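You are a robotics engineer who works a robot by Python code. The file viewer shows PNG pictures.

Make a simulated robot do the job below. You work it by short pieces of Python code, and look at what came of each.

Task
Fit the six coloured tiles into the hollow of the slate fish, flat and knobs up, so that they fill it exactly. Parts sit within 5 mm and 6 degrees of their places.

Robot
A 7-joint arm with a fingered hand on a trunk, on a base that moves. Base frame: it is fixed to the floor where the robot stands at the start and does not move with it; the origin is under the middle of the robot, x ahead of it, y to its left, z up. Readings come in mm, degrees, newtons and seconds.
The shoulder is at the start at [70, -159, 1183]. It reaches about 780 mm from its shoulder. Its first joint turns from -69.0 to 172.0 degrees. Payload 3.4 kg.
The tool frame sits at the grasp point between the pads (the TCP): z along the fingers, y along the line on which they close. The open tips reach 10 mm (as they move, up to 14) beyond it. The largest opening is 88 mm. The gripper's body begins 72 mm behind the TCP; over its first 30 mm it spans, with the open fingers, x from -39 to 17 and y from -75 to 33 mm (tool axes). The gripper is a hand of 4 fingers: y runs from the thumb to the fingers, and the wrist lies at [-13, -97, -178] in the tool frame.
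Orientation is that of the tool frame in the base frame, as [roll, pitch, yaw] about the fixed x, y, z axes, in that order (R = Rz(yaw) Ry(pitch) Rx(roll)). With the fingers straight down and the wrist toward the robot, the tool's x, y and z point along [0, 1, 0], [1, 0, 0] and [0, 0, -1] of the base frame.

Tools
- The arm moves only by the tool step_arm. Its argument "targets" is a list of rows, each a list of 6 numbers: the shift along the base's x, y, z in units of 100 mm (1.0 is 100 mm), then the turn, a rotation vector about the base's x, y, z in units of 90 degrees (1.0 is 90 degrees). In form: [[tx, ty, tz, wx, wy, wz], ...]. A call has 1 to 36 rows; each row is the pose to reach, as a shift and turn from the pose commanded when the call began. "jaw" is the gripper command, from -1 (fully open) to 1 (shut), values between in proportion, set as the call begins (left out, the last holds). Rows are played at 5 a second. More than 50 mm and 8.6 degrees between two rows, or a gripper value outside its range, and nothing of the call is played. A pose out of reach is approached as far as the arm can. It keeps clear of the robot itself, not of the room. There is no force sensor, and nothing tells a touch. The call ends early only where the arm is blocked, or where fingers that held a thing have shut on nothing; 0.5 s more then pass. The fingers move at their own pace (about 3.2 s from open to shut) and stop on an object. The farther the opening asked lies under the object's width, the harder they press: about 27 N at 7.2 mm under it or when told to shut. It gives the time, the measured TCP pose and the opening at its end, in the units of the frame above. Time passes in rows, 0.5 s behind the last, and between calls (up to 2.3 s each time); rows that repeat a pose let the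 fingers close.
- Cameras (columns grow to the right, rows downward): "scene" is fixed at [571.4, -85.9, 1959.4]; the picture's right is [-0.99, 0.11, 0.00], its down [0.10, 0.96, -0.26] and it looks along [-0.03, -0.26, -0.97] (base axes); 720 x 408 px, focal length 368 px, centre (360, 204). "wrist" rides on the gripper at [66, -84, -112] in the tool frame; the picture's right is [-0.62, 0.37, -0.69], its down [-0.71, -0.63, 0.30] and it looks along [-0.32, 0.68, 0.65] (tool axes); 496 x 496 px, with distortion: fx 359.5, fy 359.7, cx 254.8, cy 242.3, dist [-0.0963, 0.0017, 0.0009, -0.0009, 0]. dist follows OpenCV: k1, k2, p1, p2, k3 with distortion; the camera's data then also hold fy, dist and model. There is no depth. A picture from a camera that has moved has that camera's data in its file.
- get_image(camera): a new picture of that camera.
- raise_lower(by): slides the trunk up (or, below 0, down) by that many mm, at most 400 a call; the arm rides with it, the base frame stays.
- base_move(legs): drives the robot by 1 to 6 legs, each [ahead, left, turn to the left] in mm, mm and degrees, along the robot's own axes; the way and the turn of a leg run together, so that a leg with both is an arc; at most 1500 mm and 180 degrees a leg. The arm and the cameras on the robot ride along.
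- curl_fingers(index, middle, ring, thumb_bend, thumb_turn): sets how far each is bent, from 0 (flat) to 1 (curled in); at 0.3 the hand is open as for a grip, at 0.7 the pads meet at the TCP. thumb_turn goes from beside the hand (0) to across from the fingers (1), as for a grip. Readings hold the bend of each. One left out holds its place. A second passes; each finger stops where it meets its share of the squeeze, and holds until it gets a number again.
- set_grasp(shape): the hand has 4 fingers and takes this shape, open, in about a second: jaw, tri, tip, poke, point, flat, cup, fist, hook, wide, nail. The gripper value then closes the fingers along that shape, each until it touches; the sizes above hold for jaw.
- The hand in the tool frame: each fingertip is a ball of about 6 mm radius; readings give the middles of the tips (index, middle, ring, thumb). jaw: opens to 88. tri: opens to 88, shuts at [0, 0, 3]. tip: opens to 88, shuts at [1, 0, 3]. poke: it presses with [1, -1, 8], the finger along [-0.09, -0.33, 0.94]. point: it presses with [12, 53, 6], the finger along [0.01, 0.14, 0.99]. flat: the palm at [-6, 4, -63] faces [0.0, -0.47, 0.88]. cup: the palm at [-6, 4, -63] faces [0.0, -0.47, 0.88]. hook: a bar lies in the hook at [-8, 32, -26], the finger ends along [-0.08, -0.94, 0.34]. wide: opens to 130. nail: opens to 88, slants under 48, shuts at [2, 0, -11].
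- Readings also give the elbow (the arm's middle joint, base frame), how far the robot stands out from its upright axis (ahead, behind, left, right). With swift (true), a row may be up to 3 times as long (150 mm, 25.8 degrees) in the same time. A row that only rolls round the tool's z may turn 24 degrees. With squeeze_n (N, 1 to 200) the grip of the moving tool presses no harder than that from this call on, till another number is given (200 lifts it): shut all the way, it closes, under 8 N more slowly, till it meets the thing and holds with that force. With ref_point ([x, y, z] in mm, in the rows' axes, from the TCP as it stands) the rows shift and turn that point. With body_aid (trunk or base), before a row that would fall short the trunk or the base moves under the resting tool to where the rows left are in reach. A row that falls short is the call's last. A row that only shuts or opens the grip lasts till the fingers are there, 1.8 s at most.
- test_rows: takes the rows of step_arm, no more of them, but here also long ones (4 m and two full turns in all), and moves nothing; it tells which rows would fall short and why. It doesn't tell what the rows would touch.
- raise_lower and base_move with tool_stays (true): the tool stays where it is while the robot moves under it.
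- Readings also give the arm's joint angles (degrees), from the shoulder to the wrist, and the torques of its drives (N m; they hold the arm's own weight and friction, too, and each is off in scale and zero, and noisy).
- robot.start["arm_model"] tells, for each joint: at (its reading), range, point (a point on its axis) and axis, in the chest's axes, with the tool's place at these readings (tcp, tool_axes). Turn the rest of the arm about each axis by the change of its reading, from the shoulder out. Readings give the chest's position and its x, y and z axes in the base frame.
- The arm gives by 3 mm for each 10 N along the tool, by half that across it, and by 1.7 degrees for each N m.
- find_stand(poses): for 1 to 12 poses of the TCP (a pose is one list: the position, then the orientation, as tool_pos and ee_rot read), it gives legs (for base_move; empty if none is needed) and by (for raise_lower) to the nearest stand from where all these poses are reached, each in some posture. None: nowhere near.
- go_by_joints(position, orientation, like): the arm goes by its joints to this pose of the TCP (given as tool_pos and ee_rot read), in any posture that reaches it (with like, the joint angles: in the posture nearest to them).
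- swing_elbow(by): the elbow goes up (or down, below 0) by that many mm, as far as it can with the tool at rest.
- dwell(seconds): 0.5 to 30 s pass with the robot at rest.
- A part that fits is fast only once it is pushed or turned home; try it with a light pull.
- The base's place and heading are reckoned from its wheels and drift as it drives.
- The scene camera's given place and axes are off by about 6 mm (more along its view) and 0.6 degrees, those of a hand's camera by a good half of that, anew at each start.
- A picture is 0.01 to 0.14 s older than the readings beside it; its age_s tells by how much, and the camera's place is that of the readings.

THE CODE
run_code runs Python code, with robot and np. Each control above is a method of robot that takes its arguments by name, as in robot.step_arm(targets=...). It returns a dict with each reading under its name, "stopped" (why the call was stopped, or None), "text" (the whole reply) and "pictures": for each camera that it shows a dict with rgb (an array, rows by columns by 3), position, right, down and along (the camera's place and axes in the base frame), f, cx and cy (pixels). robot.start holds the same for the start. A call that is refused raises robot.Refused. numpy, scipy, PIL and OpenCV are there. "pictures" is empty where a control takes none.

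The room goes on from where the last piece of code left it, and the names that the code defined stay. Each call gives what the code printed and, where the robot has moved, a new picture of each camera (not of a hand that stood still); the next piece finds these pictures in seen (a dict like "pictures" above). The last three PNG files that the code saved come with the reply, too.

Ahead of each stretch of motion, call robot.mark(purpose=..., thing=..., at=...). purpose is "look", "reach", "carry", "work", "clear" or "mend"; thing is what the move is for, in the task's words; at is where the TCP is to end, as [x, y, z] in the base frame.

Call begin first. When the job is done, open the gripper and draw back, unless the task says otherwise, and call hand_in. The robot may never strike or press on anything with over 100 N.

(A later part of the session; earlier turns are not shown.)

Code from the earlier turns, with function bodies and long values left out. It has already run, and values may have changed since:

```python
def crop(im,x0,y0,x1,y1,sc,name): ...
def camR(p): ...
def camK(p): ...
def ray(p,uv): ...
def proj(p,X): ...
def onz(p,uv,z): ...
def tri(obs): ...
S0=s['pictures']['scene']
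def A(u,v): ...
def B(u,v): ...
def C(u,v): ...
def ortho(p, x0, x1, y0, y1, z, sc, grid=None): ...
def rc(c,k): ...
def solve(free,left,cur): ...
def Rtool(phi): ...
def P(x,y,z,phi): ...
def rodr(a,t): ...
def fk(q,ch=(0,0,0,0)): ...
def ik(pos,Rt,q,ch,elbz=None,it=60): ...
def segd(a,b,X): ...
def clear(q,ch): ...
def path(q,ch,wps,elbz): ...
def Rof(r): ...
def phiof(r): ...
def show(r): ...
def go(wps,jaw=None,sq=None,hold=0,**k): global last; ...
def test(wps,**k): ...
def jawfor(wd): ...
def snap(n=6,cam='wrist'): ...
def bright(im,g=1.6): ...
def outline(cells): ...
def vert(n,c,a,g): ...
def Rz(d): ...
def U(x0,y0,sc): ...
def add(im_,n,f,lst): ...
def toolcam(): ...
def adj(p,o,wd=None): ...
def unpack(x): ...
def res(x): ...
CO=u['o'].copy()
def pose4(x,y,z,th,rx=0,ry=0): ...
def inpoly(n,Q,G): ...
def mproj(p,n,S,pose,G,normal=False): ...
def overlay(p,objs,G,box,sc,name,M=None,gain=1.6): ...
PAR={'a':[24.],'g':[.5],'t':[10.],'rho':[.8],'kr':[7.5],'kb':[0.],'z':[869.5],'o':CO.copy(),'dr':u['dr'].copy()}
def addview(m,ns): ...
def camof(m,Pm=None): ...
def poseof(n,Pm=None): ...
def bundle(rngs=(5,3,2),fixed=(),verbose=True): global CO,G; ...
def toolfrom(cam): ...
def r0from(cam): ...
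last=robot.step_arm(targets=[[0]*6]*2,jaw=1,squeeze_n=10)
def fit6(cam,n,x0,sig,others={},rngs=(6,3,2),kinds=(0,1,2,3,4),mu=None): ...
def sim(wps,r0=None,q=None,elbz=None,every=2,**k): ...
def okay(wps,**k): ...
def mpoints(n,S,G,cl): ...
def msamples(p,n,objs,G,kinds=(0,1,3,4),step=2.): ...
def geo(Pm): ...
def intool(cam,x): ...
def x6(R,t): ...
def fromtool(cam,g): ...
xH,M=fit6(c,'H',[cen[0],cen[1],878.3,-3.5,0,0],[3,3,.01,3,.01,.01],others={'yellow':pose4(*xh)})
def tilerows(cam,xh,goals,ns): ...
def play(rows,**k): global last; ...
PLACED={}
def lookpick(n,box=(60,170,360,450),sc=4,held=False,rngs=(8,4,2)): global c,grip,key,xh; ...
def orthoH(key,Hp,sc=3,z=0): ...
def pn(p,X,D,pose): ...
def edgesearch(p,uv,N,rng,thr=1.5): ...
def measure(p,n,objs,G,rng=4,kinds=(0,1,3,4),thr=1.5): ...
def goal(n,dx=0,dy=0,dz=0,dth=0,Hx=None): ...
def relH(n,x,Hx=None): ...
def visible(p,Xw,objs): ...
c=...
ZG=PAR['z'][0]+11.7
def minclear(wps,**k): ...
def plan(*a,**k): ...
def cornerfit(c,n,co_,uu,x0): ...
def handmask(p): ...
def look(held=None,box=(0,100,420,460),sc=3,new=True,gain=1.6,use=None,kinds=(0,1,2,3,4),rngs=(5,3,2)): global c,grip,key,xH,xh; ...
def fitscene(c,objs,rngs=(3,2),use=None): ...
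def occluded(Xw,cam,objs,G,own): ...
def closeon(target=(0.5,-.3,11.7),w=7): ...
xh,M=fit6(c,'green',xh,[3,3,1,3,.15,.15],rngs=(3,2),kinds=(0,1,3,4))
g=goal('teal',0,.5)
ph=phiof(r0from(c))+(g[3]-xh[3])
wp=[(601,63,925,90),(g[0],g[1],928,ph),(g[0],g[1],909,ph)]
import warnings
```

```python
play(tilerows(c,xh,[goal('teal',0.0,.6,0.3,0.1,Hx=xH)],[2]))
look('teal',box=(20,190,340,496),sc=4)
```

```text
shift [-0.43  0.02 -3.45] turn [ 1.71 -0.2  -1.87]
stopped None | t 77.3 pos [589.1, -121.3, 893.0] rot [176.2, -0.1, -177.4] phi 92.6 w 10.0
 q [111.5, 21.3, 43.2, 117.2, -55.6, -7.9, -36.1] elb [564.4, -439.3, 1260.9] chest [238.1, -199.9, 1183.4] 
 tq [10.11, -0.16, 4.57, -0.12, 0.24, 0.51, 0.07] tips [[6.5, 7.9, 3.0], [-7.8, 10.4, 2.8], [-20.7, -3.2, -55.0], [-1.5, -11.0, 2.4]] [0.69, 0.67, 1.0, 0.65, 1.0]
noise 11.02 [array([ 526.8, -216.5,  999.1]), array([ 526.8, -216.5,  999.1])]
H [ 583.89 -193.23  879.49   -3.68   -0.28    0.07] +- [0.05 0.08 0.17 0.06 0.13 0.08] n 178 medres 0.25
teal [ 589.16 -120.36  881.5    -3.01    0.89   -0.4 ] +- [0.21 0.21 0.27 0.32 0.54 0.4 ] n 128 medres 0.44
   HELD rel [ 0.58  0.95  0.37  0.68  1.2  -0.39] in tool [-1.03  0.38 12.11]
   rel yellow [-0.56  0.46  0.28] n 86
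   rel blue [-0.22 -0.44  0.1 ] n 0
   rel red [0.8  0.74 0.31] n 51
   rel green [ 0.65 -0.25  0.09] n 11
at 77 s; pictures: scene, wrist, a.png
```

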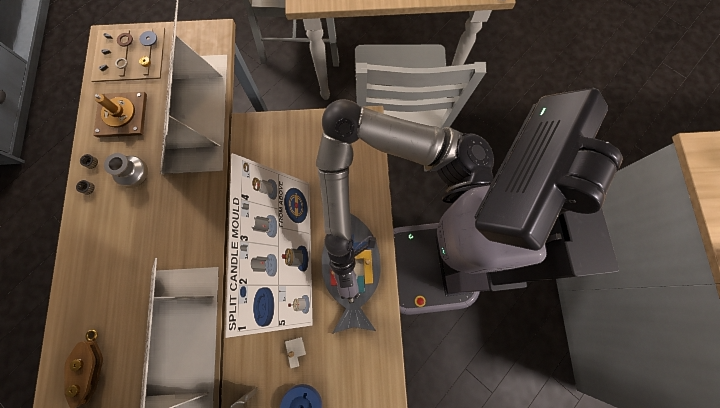

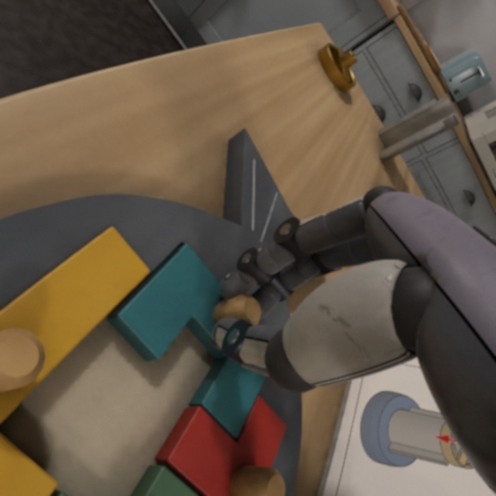

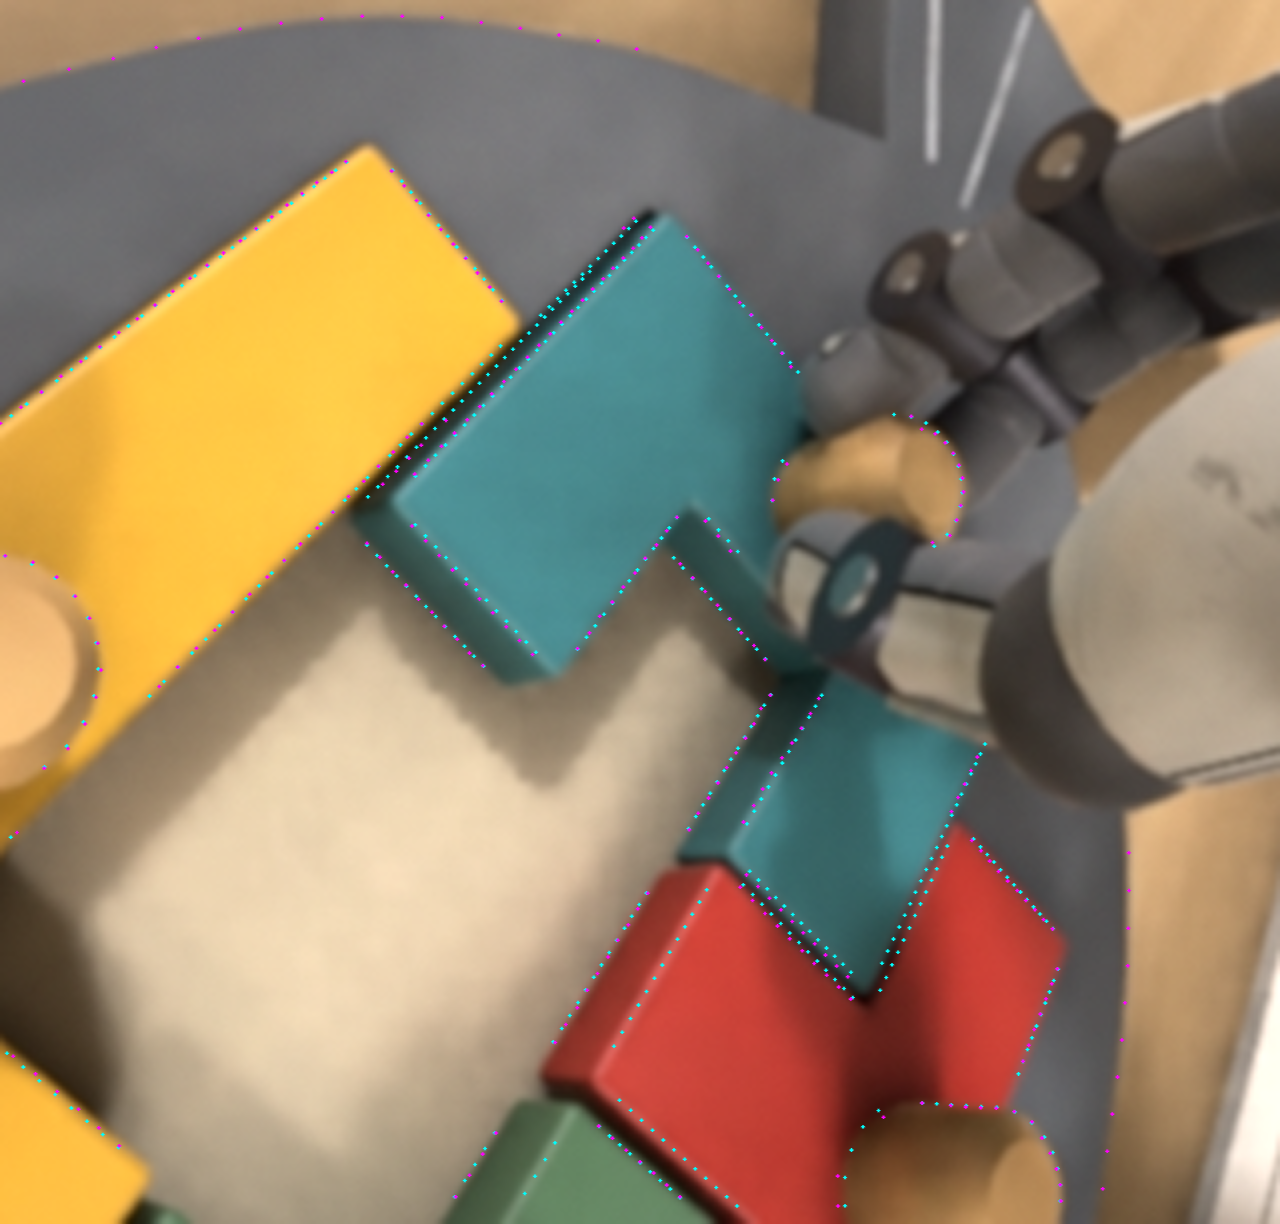

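```python
robot.mark(purpose='clear',thing='teal tile',at=last['tool_pos'])
play([[0]*6],jaw=jawfor(31))
PLACED['teal']=np.array([.55,.8,0,.6])
look(None,box=(20,190,340,496),sc=4,use=['yellow','blue','red','green'])
# card's left edge
ctr=np.array([843,-463,1128.])
print('card left top',onz(S0,[[225.7,337]],1126),'left bottom',onz(S0,[[312.3,325]],865))
b=PAR['white']
for ph in(10,0,-10):
    wp=[(589,-121,935,90),(625,-10,945,40),(700,38,935,ph+5),(b[0],b[1],925,ph),(b[0],b[1],ZG+3,ph)]
    print(ph);minclear(wp,v=38,blend=.45);okay(wp,v=38,r0=r0from(c),blend=.45)
sim(wp,v=38,blend=.45)
```

```text
stopped None | t 78.7 pos [588.9, -121.1, 892.9] rot [176.2, -0.1, -177.4] phi 92.6 w 30.1
 q [111.5, 21.2, 43.2, 117.2, -55.6, -7.9, -36.1] elb [564.9, -439.2, 1261.2] chest [238.2, -199.9, 1183.5] 
 tq [9.85, 0.65, 4.96, -0.49, 0.21, 0.39, 0.04] tips [[8.2, 22.1, 3.4], [-7.4, 20.3, 2.8], [-20.6, -6.3, -46.0], [-0.4, -21.8, 2.7]] [0.56, 0.56, 0.96, 0.57, 1.0]
noise 2.92 [array([ 526.7, -216.2,  999.1]), array([ 526.7, -216.2,  999.1])]
H [ 583.95 -193.24  879.58   -3.67   -0.28    0.08] +- [0.05 0.08 0.18 0.06 0.14 0.08] n 181 medres 0.27
   rel yellow [-0.55  0.46  0.31] n 87
   rel blue [-0.22 -0.44  0.1 ] n 0
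   rel red [0.82 0.7  0.31] n 47
   rel green [ 0.61 -0.27  0.  ] n 11
   rel teal [0.45 0.56 0.57] n 85
card left top [[ 865.11  -43.71 1126.  ]] left bottom [[712.67 -36.5  865.  ]]
10
clear [140.75  13.52] [ 0 14] margin -35.58980142960009
15 every row is in reach
0
clear [140.92  17.18] [ 0 15] margin -43.306165290376526
16 every row is in reach
-10
clear [141.08  20.98] [ 0 16] margin -49.553265617507606
17 would fall short: row 17 (row 17: the arm would meet the robot's body; short by 17.0 mm and 0.0 degrees; the last pose is in reach with the trunk moved by -50.0 mm; with body_aid the robot looks for a place from which the rows are in reach)
0 [ 589. -121.  908.   92.] [118.  17.  41. 119. -54.  -8. -32.] e0 marg 25 elb [ 559. -422. 1292.] clr [141. 103.]
2 [597. -97. 937.  79.] [130.   5.  37. 121. -45.   2. -16.] e0 marg 23 elb [ 536. -365. 1348.] clr [191. 107.]
4 [608. -62. 940.  63.] [139. -13.  35. 118. -28.  12.  -4.] e0 marg 10 elb [ 501. -279. 1373.] clr [238.  96.]
6 [620. -27. 943.  48.] [148. -28.  36. 113. -10.  12.   7.] e0 marg -5 elb [ 456. -211. 1374.] clr [286.  86.]
8 [639.  -1. 943.  32.] [155. -41.  36. 105.   6.   5.  17.] e0 marg -18 elb [ 414. -160. 1355.] clr [291.  73.]
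10 [665.  16. 940.  16.] [161. -55.  32.  94.  19.  -7.  29.] e0 marg -32 elb [ 381. -119. 1316.] clr [291.  55.]
12 [692.  32. 936.   0.] [160. -69.  20.  79.  28. -25.  44.] e0 marg -46 elb [ 366.  -92. 1260.] clr [291.  45.]
14 [758.  34. 925.  -9.] [117. -67. -22.  55.  20. -38.  58.] e0 marg -44 elb [ 428. -104. 1216.] clr [288.  28.]
16 [773.  33. 886. -10.] [ 99. -62. -33.  44.   9. -39.  66.] e0 marg -39 elb [ 457. -118. 1184.] clr [277.  21.]
at 79 s; pictures: scene, wrist, a.png
```

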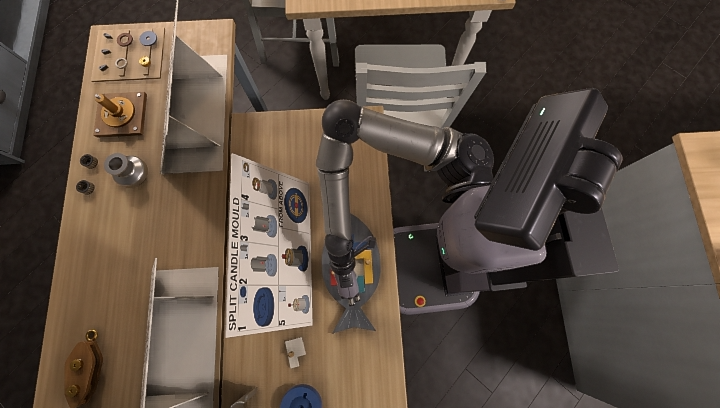

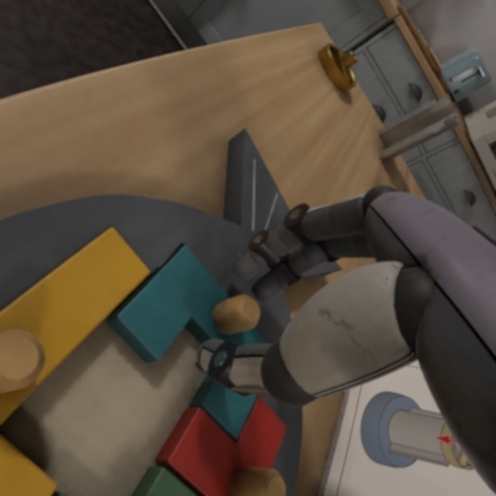

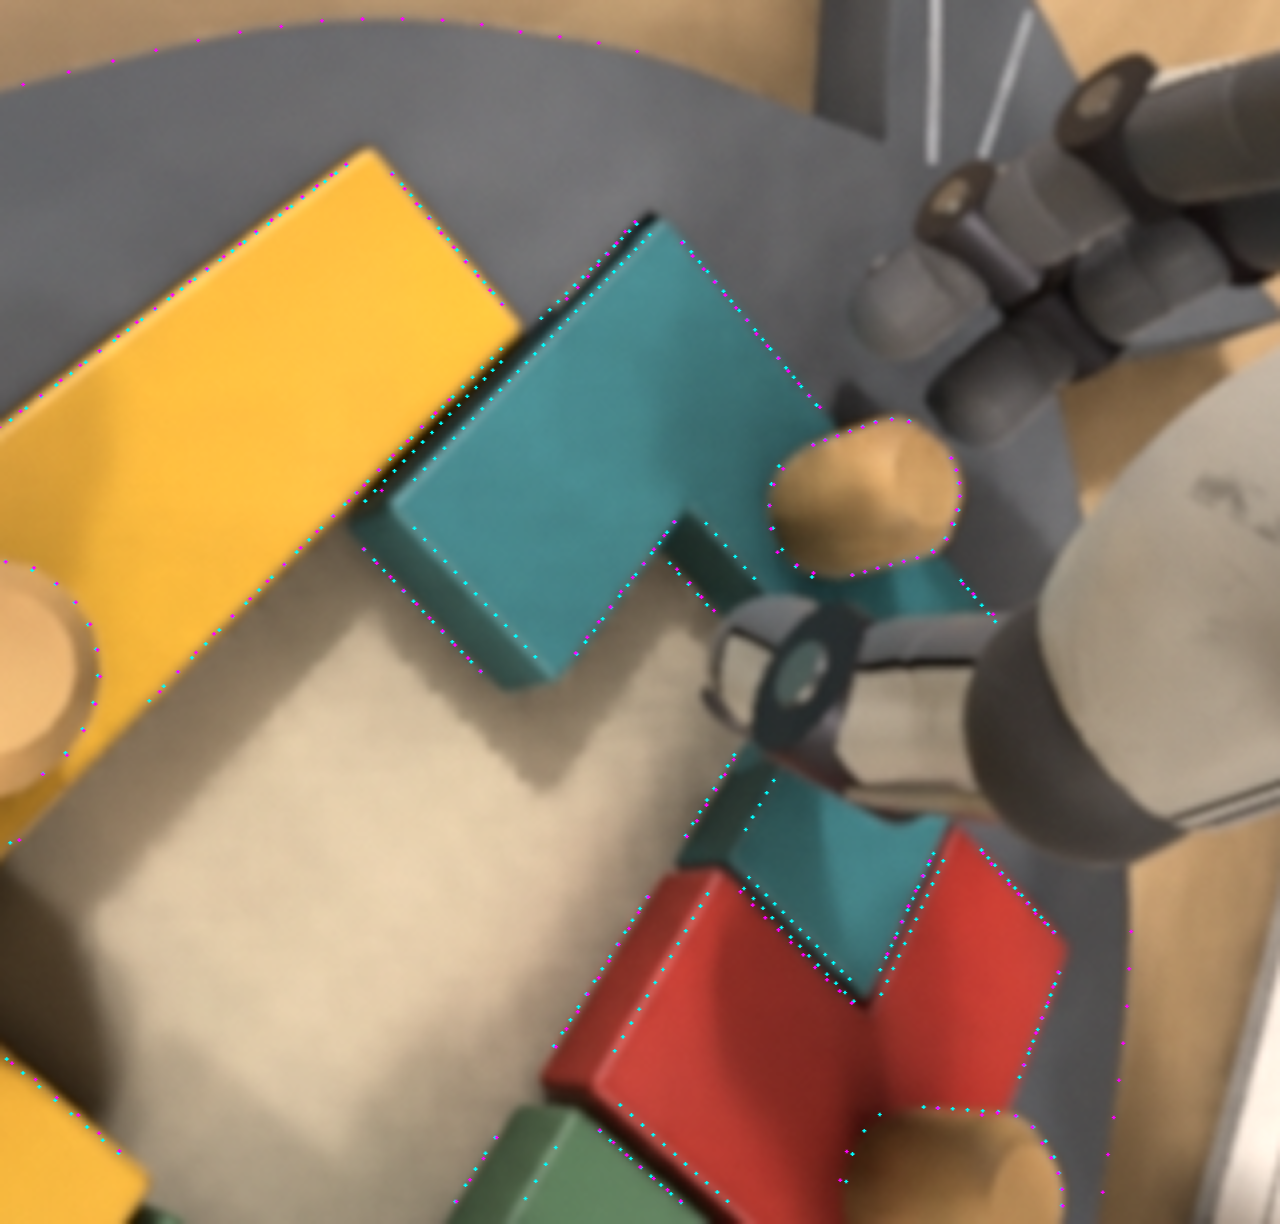

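```python
PLACED['teal']=np.array([.45,.6,0,.45]);PLACED['red']=np.array([.72,.8,0,.05])
c0=np.array([686,-449,861.]);cu=np.array([155,-10,266.]);cv_=np.array([24,415,0.])
CARD=np.array([c0+a*cu+b_*cv_ for a in np.linspace(0,1,50) for b_ in np.linspace(0,1,35)])
for wp in([(589,-121,935,92),(665,-50,942,85),(705,40,940,40),(745,45,925,8),(b[0],b[1]+1,912,3),(b[0],b[1],ZG+3,3)],
          [(589,-121,930,92),(660,-110,930,75),(675,-50,930,35),(725,42,925,8),(b[0],b[1]+1,912,3),(b[0],b[1],ZG+3,3)]):
    sim(wp,v=38,blend=.45);okay(wp,v=38,r0=r0from(c),blend=.45)
q=np.array(last['joint angles']);ch=(*last['chest position'],0);p_,R_,_,_=fk(q,ch);q2,_,_=ik(p_,R_,q,ch,1180)
wp=[(589,-121,935,90),(655,-30,940,50),(725,42,928,10),(b[0],b[1]+1,912,3),(b[0],b[1],ZG+3,3)]
sim(wp,q=q2,v=38,blend=.45)
```

```text
0 [ 589. -121.  908.   92.] [117.  18.  42. 118. -54.  -9. -33.] e0 marg 26 elb [ 560. -425. 1288.] clr [140.  99.]
2 [626. -87. 938.  89.] [117.  15.  48. 110. -49. -16. -30.] e0 marg 34 elb [ 563. -408. 1292.] clr [170.  83.]
4 [670. -38. 942.  79.] [117.   3.  48.  96. -45. -15. -20.] e0 marg 26 elb [ 568. -352. 1292.] clr [203.  47.]
6 [685.  -6. 941.  63.] [126. -13.  38.  93. -37.  -5.  -0.] e0 marg 10 elb [ 540. -278. 1322.] clr [256.  45.]
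8 [699.  26. 940.  47.] [132. -29.  31.  87. -24.  -3.  16.] e0 marg -6 elb [ 500. -207. 1325.] clr [280.  56.]
10 [716.  41. 936.  31.] [135. -43.  24.  79. -12.  -8.  30.] e0 marg -20 elb [ 466. -158. 1306.] clr [288.  57.]
12 [736.  44. 928.  15.] [133. -53.  12.  70.  -3. -17.  44.] e0 marg -30 elb [ 446. -129. 1274.] clr [289.  50.]
14 [771.  34. 901.   3.] [115. -57.  -8.  55.  -2. -26.  56.] e0 marg -34 elb [ 463. -125. 1224.] clr [281.  22.]
15 [773.  33. 886.   3.] [110. -57. -12.  53.  -3. -26.  58.] e0 marg -34 elb [ 467. -126. 1212.] clr [278.  17.]
16 every row is in reach
0 [ 589. -121.  907.   92.] [117.  18.  42. 118. -54.  -9. -32.] e0 marg 26 elb [ 560. -424. 1288.] clr [139.  99.]
2 [ 636. -114.  930.   81.] [121.  15.  41. 113. -49.  -8. -25.] e0 marg 31 elb [ 554. -411. 1309.] clr [159.  66.]
4 [664. -95. 930.  65.] [128.   1.  33. 110. -40.   3. -10.] e0 marg 24 elb [ 542. -344. 1339.] clr [192.  38.]
6 [669. -73. 930.  50.] [136. -16.  29. 110. -23.  11.   3.] e0 marg 7 elb [ 509. -264. 1358.] clr [230.  30.]
8 [677. -47. 930.  35.] [143. -32.  27. 105.  -6.   9.  13.] e0 marg -9 elb [ 468. -198. 1353.] clr [273.  22.]
10 [704.   3. 927.  20.] [145. -50.  22.  89.  11.  -4.  26.] e0 marg -27 elb [ 429. -136. 1310.] clr [291.  18.]
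12 [749.  38. 918.   6.] [127. -63.  -6.  64.  18. -24.  42.] e0 marg -40 elb [ 430. -109. 1239.] clr [289.  39.]
14 [773.  33. 886.   3.] [108. -61. -21.  53.  13. -27.  49.] e0 marg -38 elb [ 456. -118. 1204.] clr [281.  17.]
15 every row is in reach
0 [ 589. -121.  907.   92.] [ 95.  32.  65. 118. -90. -32. -10.] e0 marg 26 elb [ 558. -485. 1196.] clr [88. 99.]
2 [605. -99. 936.  80.] [ 100.   29.   66.  119. -100.  -33.   14.] e0 marg 25 elb [ 564. -468. 1219.] clr [117.  96.]
4 [630. -65. 938.  65.] [  99.   21.   69.  114. -114.  -38.   41.] e0 marg 30 elb [ 577. -433. 1216.] clr [127.  73.]
6 [655. -31. 939.  50.] [  96.   13.   72.  107. -122.  -48.   59.] e0 marg 36 elb [ 586. -393. 1207.] clr [126.  51.]
8 [681.  -4. 936.  35.] [  94.    4.   73.   97. -125.  -57.   73.] e0 marg 27 elb [ 589. -351. 1197.] clr [130.  36.]
10 [707.  23. 931.  20.] [  92.   -5.   74.   84. -124.  -64.   82.] e0 marg 18 elb [ 584. -303. 1186.] clr [146.  36.]
12 [751.  37. 919.   6.] [  88.  -15.   74.   64. -123.  -68.   85.] e0 marg 8 elb [ 571. -257. 1168.] clr [167.  38.]
14 [773.  33. 886.   3.] [  83.  -19.   72.   53. -124.  -64.   83.] e0 marg 4 elb [ 562. -242. 1146.] clr [168.  17.]
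at 79 s; pictures: scene, wrist
```

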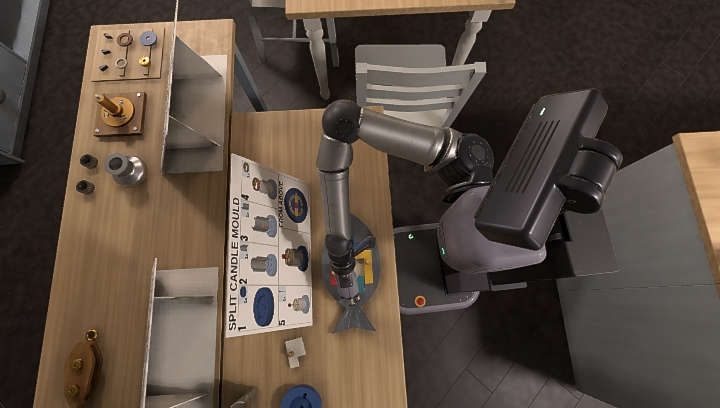

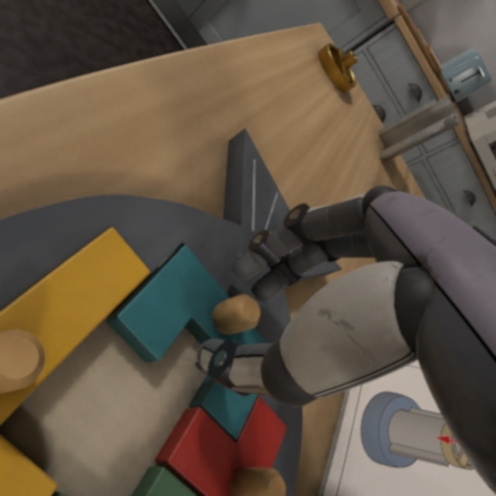

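```python
tc=adj(toolcam(),CO)
def onx(uv,x):
    d=ray(tc,uv);return tc['position']+d*((x-tc['position'][0])/d[:,0])[:,None]
print('closed joints',onx([[249,259],[287,230]],13.5),'open31',onx([[259,241],[297,214]],13.5))
robot.mark(purpose='reach',thing='white tile',at=[b[0],b[1],ZG])
go([(589,-121,932,92),(610,-85,938,90)],r0=r0from(c),v=36,blend=.45)
last=robot.swing_elbow(by=1205-last['elbow'][2]);show(last)
wp=[(655,-10,940,50),(722,42,928,10),(b[0]-2,b[1]+1,915,3),(b[0],b[1],ZG+14,3)]
sim(wp,v=38,blend=.45);okay(wp,v=38,blend=.45)
```

```text
closed joints [[ 13.5   15.81  -9.33]
 [ 13.5   27.2  -26.07]] open31 [[ 13.5   28.07  -9.05]
 [ 13.5   37.88 -27.47]]
stopped None | t 80.0 pos [610.9, -84.4, 936.8] rot [179.9, -0.3, -179.8] phi 90.2 w 30.6
 q [117.0, 14.5, 49.0, 111.6, -52.3, -15.6, -27.1] elb [561.2, -407.6, 1293.5] chest [238.3, -199.6, 1183.9] 
 tq [9.46, 0.47, 5.0, -1.53, 0.34, 0.35, 0.06] tips [[8.2, 22.1, 3.4], [-7.4, 20.3, 2.8], [-20.6, -6.3, -46.0], [-0.4, -21.8, 2.7]] [0.56, 0.56, 0.95, 0.57, 1.0]
stopped None | t 81.4 pos [609.1, -84.5, 938.1] rot [179.9, 0.0, 179.8] phi 89.8 w 30.6
 q [96.3, 26.0, 71.0, 112.0, -86.1, -36.0, -7.7] elb [566.6, -459.3, 1203.6] chest [236.9, -200.6, 1183.7] 
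 tq [10.06, 0.51, 6.15, 0.09, 0.13, 0.45, 0.12] tips [[8.2, 22.1, 3.4], [-7.4, 20.3, 2.8], [-20.6, -6.3, -46.0], [-0.4, -21.8, 2.7]] [0.56, 0.56, 0.95, 0.57, 1.0]
0 [613. -79. 938.  87.] [ 97.  25.  70. 112. -89. -35.  -2.] e0 marg 32 elb [ 571. -451. 1207.] clr [115.  94.]
2 [628. -54. 939.  73.] [  99.   19.   68.  110. -104.  -34.   26.] e0 marg 34 elb [ 578. -424. 1218.] clr [131.  78.]
4 [645. -26. 940.  59.] [  98.   12.   70.  106. -116.  -42.   50.] e0 marg 35 elb [ 584. -392. 1214.] clr [134.  63.]
6 [665.  -2. 938.  44.] [  96.    5.   72.   99. -122.  -51.   66.] e0 marg 28 elb [ 587. -357. 1206.] clr [136.  52.]
8 [690.  17. 934.  29.] [  94.   -2.   73.   90. -123.  -59.   78.] e0 marg 21 elb [ 585. -320. 1197.] clr [145.  42.]
10 [716.  36. 929.  14.] [  92.  -11.   73.   76. -122.  -66.   86.] e0 marg 12 elb [ 577. -278. 1186.] clr [163.  43.]
12 [767.  34. 909.   4.] [  87.  -18.   72.   57. -121.  -65.   84.] e0 marg 5 elb [ 565. -247. 1164.] clr [173.  26.]
13 [773.  33. 897.   3.] [  86.  -19.   71.   54. -121.  -64.   83.] e0 marg 4 elb [ 562. -243. 1155.] clr [172.  19.]
14 every row is in reach
at 81 s; pictures: scene, wrist
```

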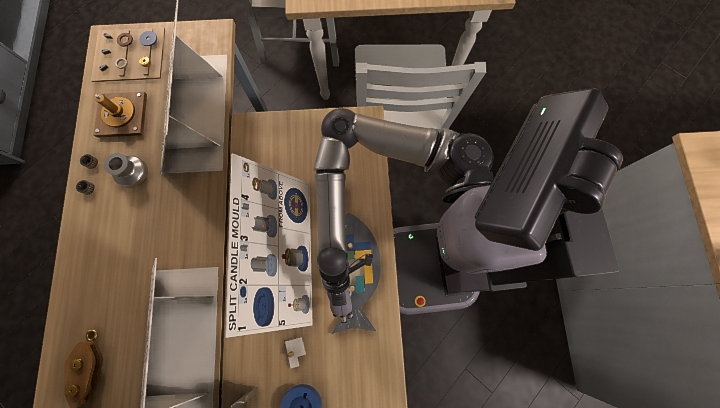

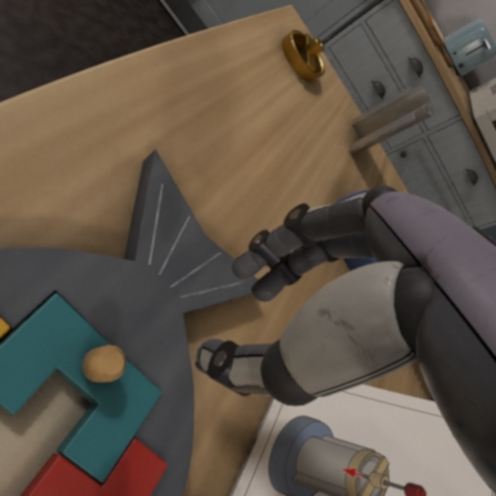

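```python
wp=[(655,-10,940,50),(722,42,928,10),(b[0]-1,b[1]+1,918,2),(b[0],b[1],ZG+8,2)]
if okay(wp,v=36,blend=.45):
    go(wp,v=36,blend=.45,jaw=jawfor(35))
    lookpick('white')
```

```text
14 every row is in reach
stopped None | t 85.6 pos [777.5, 31.4, 889.7] rot [-179.8, 0.1, 92.3] phi 2.3 w 33.4
 q [83.8, -19.4, 71.3, 51.1, -122.5, -63.8, 82.6] elb [556.7, -239.1, 1147.7] chest [236.5, -199.9, 1184.8] 
 tq [11.8, -0.25, 3.98, -0.67, -0.28, 0.03, 0.11] tips [[7.9, 23.2, 3.7], [-8.7, 23.0, 3.8], [-20.6, -6.3, -46.0], [-0.2, -24.2, 3.2]] [0.54, 0.55, 0.95, 0.55, 1.0]
noise 1.13 [array([ 689.3,   92.8, 1001.4]), array([ 689.3,   92.8, 1001.4])]
white [772.59  32.97 871.82   8.6   -0.03   0.01] +- [0.13 0.13 0.24 0.17 0.14 0.14] n 162 medres 0.37
knob base in tool [ 2.79 -3.58 18.06]
at 86 s; pictures: scene, wrist, a.png
```

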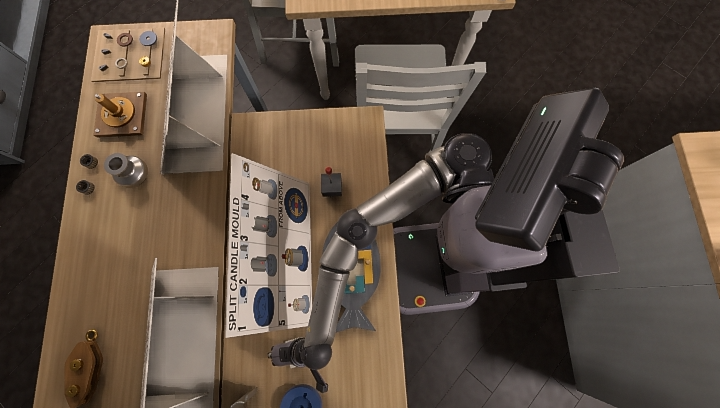

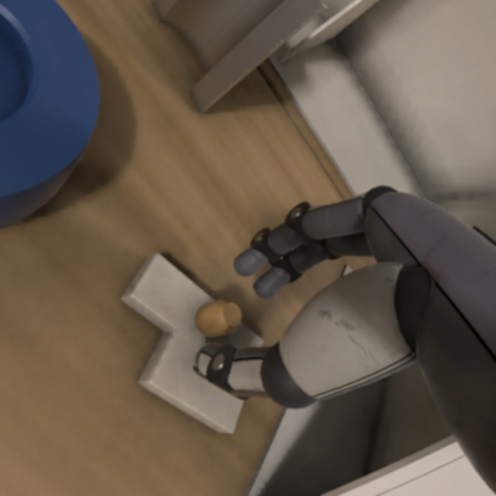

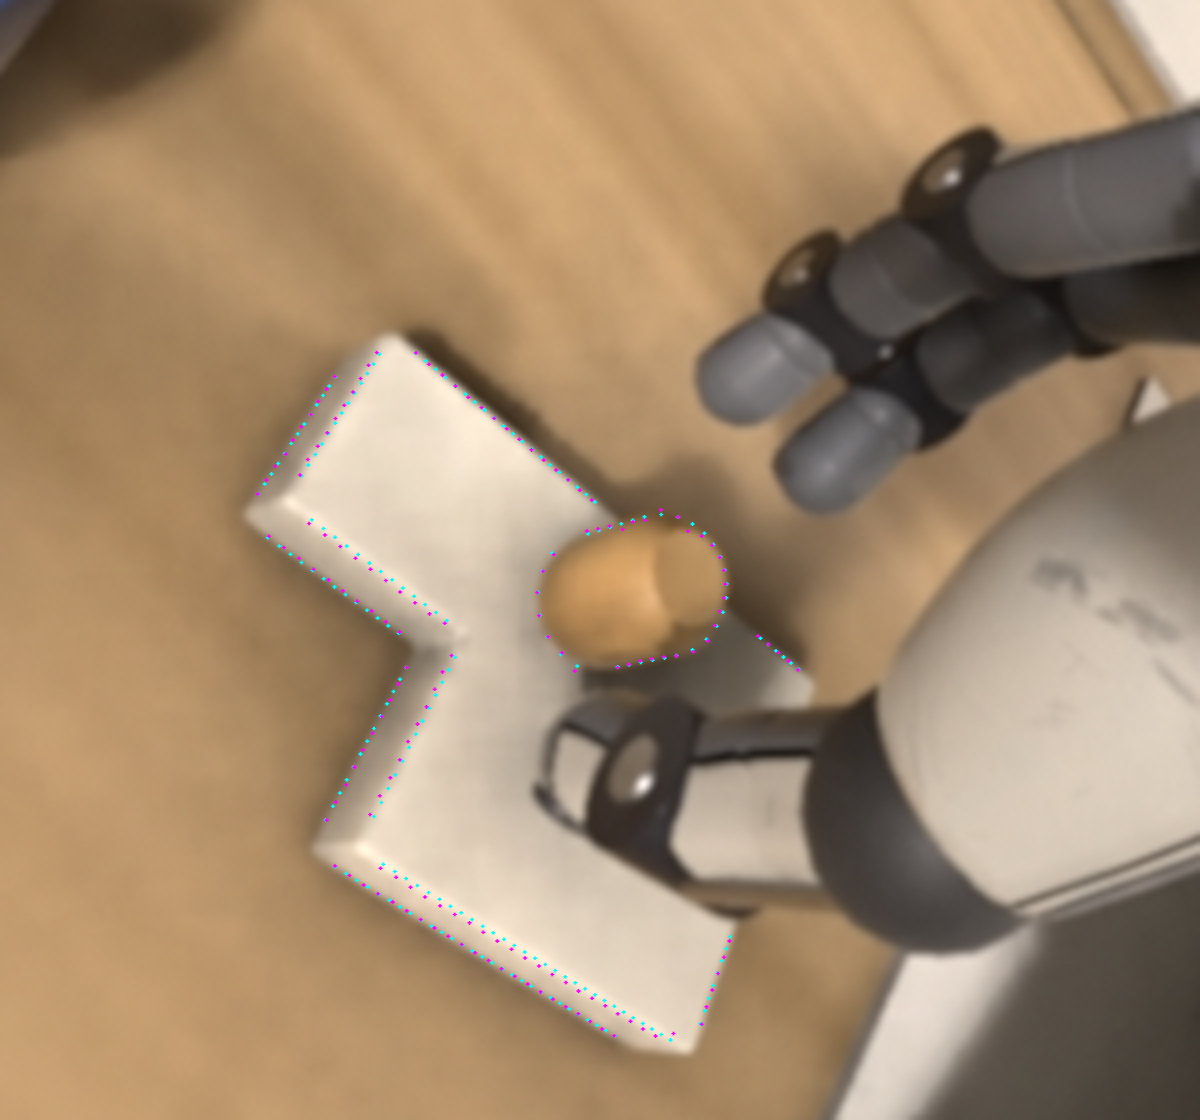

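```python
xh,M=fit6(c,'white',xh,[3,3,1,3,.15,.15],rngs=(3,2),kinds=(0,1,3,4));grip=intool(c,xh);print(grip[1])
R,t=toolfrom(c);d=R@(grip[1]-[.4,.2,11.6]);print(d)
play([list(d/100*[1,1,.5])+[0,0,0],list(d/100)+[0,0,0]],jaw=jawfor(26))
play([[0]*6],jaw=jawfor(7),squeeze_n=10)
lookpick('white',held=True,rngs=(5,3,2))
```

```text
white [772.6   32.96 871.83   8.58  -0.05   0.04] +- [0.13 0.13 0.24 0.17 0.14 0.14] n 110 medres 0.16
[ 2.78 -3.57 18.05]
[-3.9   2.22 -6.44]
stopped None | t 86.5 pos [769.6, 34.3, 884.1] rot [-179.8, 0.1, 92.3] phi 2.3 w 24.8
 q [83.3, -19.9, 70.7, 51.3, -122.8, -63.9, 83.8] elb [556.1, -237.6, 1145.4] chest [236.5, -199.9, 1184.8] 
 tq [10.86, -1.06, 4.08, -0.87, -0.24, 0.19, 0.01] tips [[6.8, 18.8, 2.8], [-7.2, 19.2, 3.3], [-20.6, -6.3, -46.0], [-1.1, -15.6, 2.2]] [0.58, 0.59, 0.95, 0.6, 1.0]
stopped None | t 88.2 pos [771.0, 35.2, 883.1] rot [-179.8, 0.1, 92.3] phi 2.3 w 10.1
 q [83.2, -20.0, 70.6, 51.2, -122.8, -63.8, 83.8] elb [556.1, -237.6, 1145.4] chest [236.5, -199.8, 1184.8] 
 tq [11.33, -1.11, 4.54, -0.65, -0.26, 0.13, 0.04] tips [[7.8, 7.7, 3.0], [-8.4, 9.9, 2.6], [-21.1, -5.7, -51.5], [-0.1, -10.0, 1.9]] [0.68, 0.67, 0.99, 0.65, 1.0]
noise 1.11 [array([684.5,  98. , 995.1]), array([684.5,  98. , 995.1])]
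white [772.8   34.33 871.85   6.78  -0.64   2.03] +- [0.15 0.15 0.27 0.29 0.36 0.69] n 144 medres 0.26
knob base in tool [-1.31  0.97 11.87]
at 88 s; pictures: scene, wrist, a.png
```

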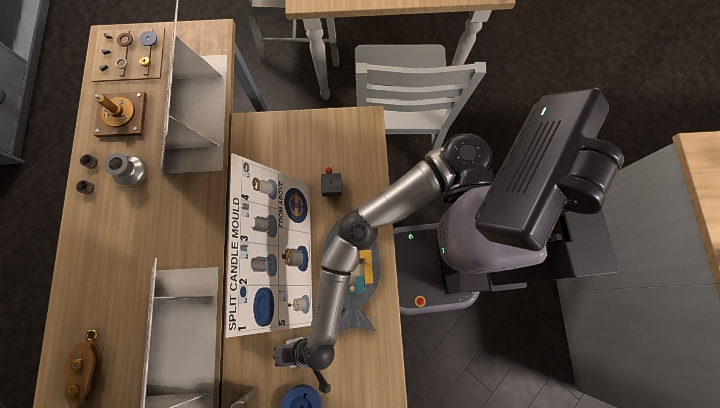

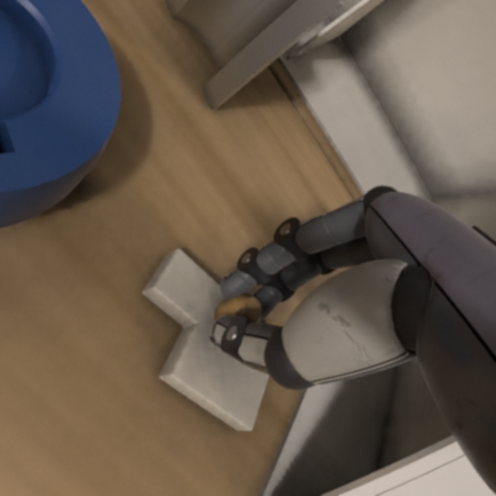

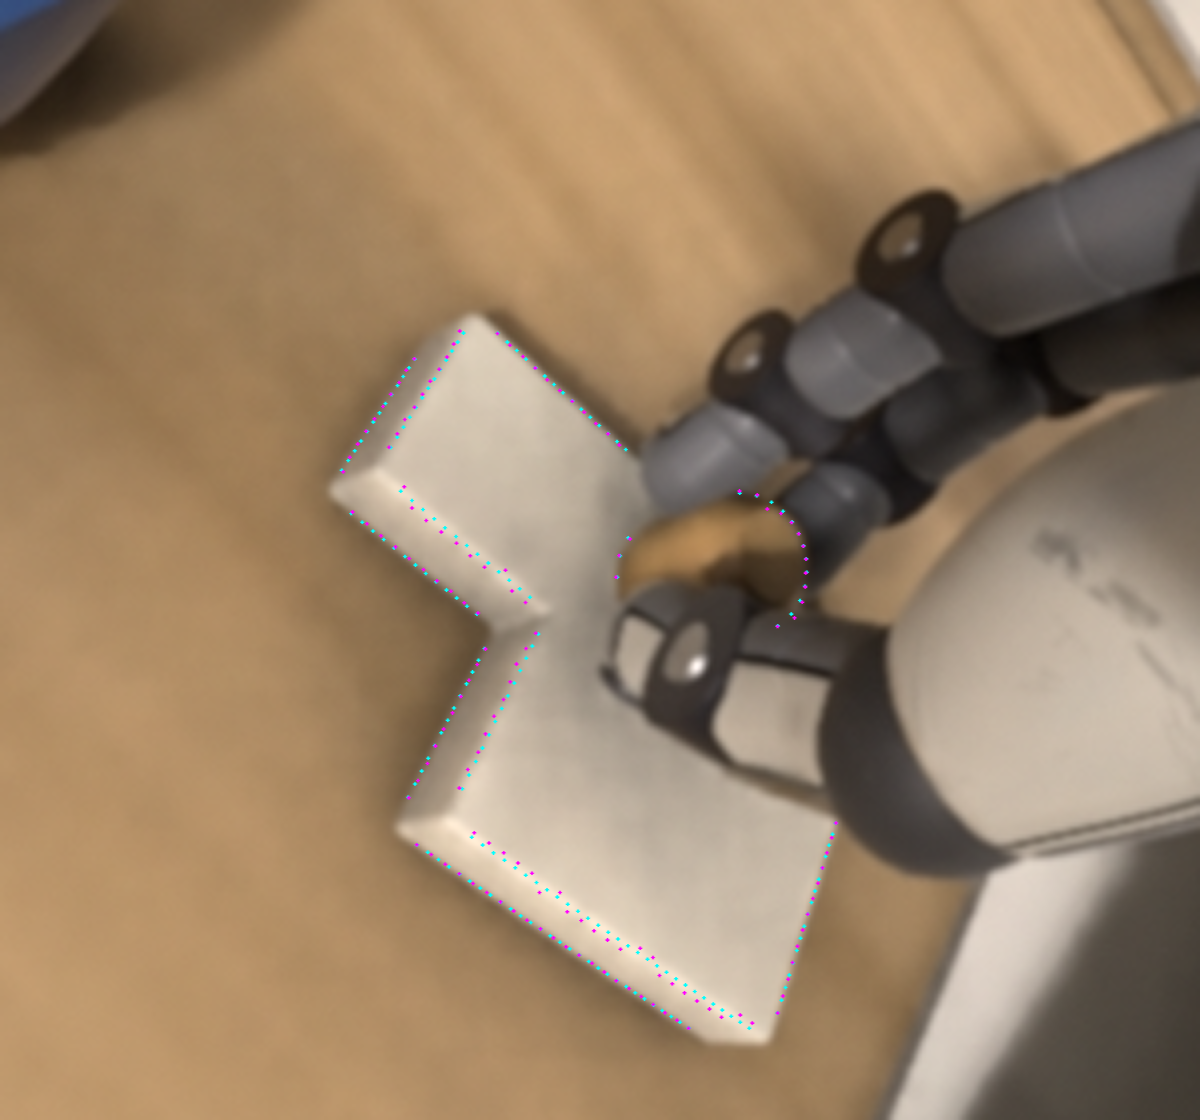

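```python
g=goal('white',.65,.35);ph=phiof(r0from(c))+(g[3]-xh[3]);off=Rtool(ph)@grip[1];tx,ty=g[0]-off[0],g[1]-off[1];print(g,ph)
wp=[(769,37,918,2),(710,45,935,1),(645,5,945,-2),(tx,ty,948,ph),(tx,ty,925,ph)]
sim(wp,v=32,blend=.5)
if okay(wp,v=32,r0=r0from(c),blend=.5):
    robot.mark(purpose='carry',thing='white tile',at=[tx,ty,892])
    go(wp,r0=r0from(c),v=32,blend=.5)
    look('white',box=(20,150,360,490),sc=3.7,kinds=(0,1,3,4),rngs=(8,4,2))
```

```text
[ 586.53 -168.5   880.7    -3.48    0.      0.  ] -7.911756692509785
0 [770.  36. 896.   2.] [  85.  -19.   72.   53. -122.  -65.   84.] e0 marg 4 elb [ 560. -239. 1153.] clr [174.  23.]
2 [730.  42. 929.   1.] [  90.  -17.   74.   66. -122.  -73.   92.] e0 marg 6 elb [ 567. -250. 1178.] clr [179.  42.]
4 [673.  22. 941.  -1.] [  94.  -12.   75.   85. -122.  -81.  104.] e0 marg 11 elb [ 575. -273. 1195.] clr [173.  50.]
6 [635. -25. 946.  -3.] [  96.   -4.   75.  103. -123.  -87.  114.] e0 marg 19 elb [ 583. -311. 1206.] clr [158.  69.]
8 [614. -85. 947.  -5.] [  97.    6.   73.  117. -124.  -90.  121.] e0 marg 25 elb [ 586. -359. 1214.] clr [142.  84.]
10 [ 594. -144.  947.   -7.] [  99.   16.   71.  131. -126.  -92.  125.] e0 marg 13 elb [ 580. -409. 1220.] clr [137.  99.]
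12 [ 586. -167.  925.   -8.] [  97.   19.   66.  134. -131.  -92.  128.] e0 marg 10 elb [ 578. -425. 1209.] clr [126.  94.]
13 every row is in reach
stopped None | t 92.3 pos [582.8, -169.6, 924.4] rot [-179.9, 0.1, 81.9] phi -8.1 w 10.8
 q [97.6, 19.1, 66.5, 134.6, -129.8, -92.4, 128.4] elb [577.8, -422.6, 1207.5] chest [237.6, -200.3, 1182.6] 
 tq [9.27, 0.18, 5.12, -0.06, -0.09, -0.22, 0.0] tips [[6.6, 8.0, 3.4], [-8.4, 9.9, 2.6], [-20.4, -2.6, -54.7], [-0.5, -10.5, 1.8]] [0.69, 0.67, 1.0, 0.65, 1.0]
noise 1.88 [array([ 509.7,  -92.3, 1036.5]), array([ 509.7,  -92.3, 1036.5])]
H [ 585.88 -193.88  877.62   -3.5    -0.07   -0.23] +- [0.05 0.08 0.11 0.05 0.07 0.09] n 412 medres 0.27
white [ 584.95 -171.23  913.39   -1.94    0.41    1.69] +- [0.12 0.15 0.24 0.3  0.48 0.66] n 90 medres 0.11
   HELD rel [-2.17 -1.52 33.8   1.56  0.36  1.94] in tool [-1.82  0.75 11.78]
   rel yellow [-0.76  0.55  0.1 ] n 70
   rel blue [-0.29 -0.39  0.43] n 46
   rel red [0.75 1.2  0.22] n 36
   rel green [ 0.54  0.24 -0.05] n 9
   rel teal [0.6  0.99 0.71] n 72
at 92 s; pictures: scene, wrist, a.png
```

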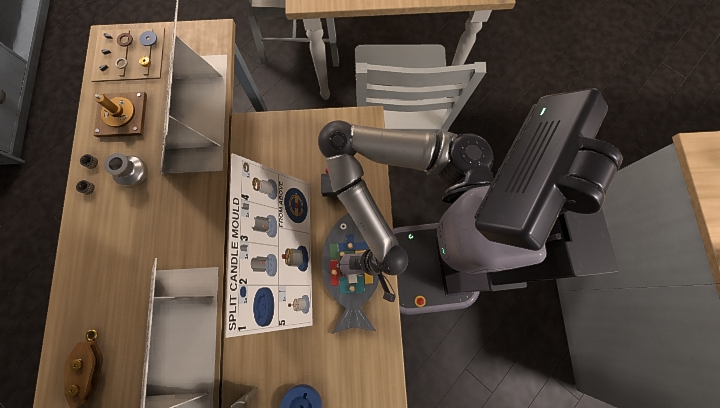

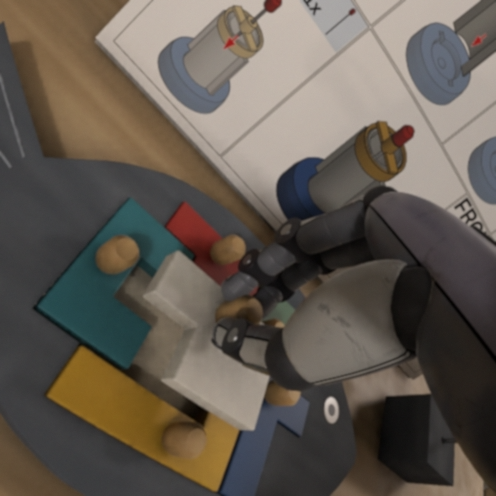

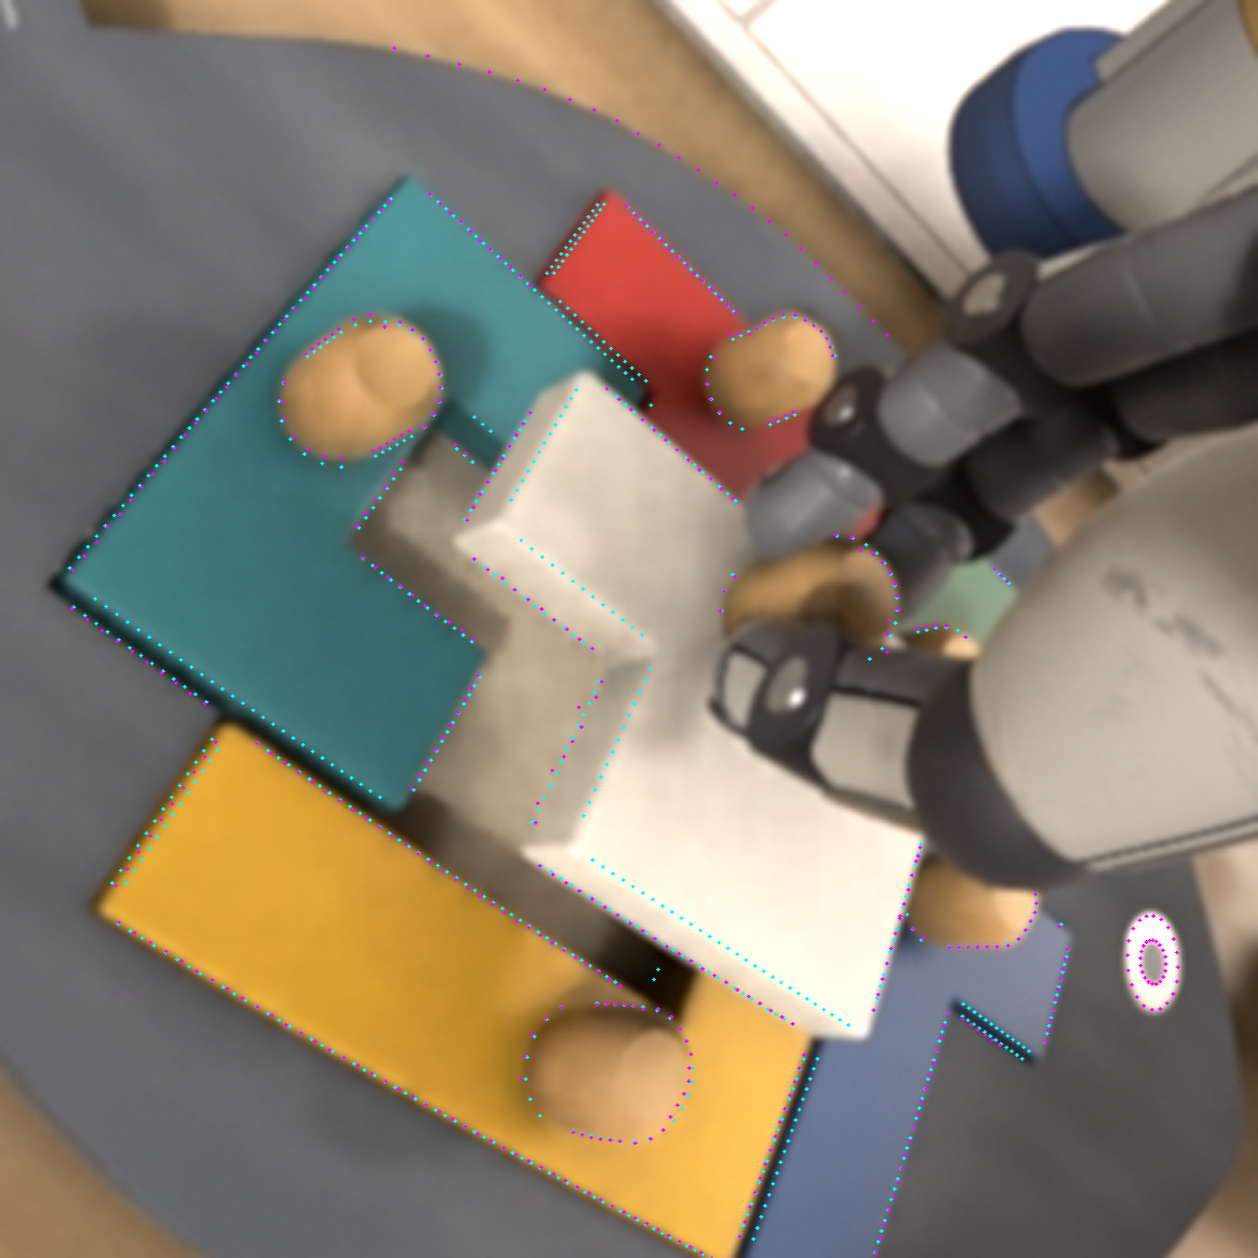

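```python
PLACED['teal']=np.array([.55,.85,0,.6]);PLACED['red']=np.array([.72,.95,0,.05]);PLACED['yellow']=np.array([-.66,.45,0,.1])
play(tilerows(c,xh,[goal('white',.7,.5,24,Hx=xH),goal('white',.7,.5,12.3,Hx=xH)],[2,2]))
look('white',box=(20,150,360,490),sc=3.7,kinds=(0,1,3,4))
```

```text
shift [  2.73   1.94 -21.52] turn [-0.5  -1.91 -1.56]
stopped None | t 93.6 pos [588.4, -166.0, 903.6] rot [178.2, -0.1, 80.6] phi -9.4 w 10.8
 q [95.2, 16.3, 63.1, 132.2, -134.1, -93.1, 132.0] elb [582.1, -411.9, 1194.4] chest [237.6, -200.2, 1182.6] 
 tq [8.32, -0.39, 4.74, 0.43, -0.34, -0.23, 0.05] tips [[6.6, 8.0, 3.4], [-8.4, 9.9, 2.6], [-20.4, -2.6, -54.7], [-0.5, -10.5, 1.8]] [0.7, 0.67, 1.0, 0.65, 1.0]
noise 3.58 [array([ 511.2,  -88. , 1012.5]), array([ 511.2,  -88. , 1012.5])]
H [ 585.18 -194.22  877.87   -3.48   -0.17   -0.15] +- [0.06 0.09 0.1  0.05 0.06 0.08] n 392 medres 0.24
white [ 588.29 -169.22  892.09   -3.01    0.59   -0.07] +- [0.12 0.2  0.25 0.28 0.43 0.66] n 88 medres 0.12
   HELD rel [ 1.62  1.07 12.28  0.47  0.75  0.12] in tool [-1.88  0.72 11.72]
   rel yellow [-0.77  0.52 -0.01] n 86
   rel blue [-0.28 -0.36  0.53] n 48
   rel red [0.74 1.2  0.16] n 30
   rel green [ 0.5 -0.3 -0. ] n 2
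   rel teal [0.55 0.91 0.65] n 72
at 94 s; pictures: scene, wrist, a.png
```

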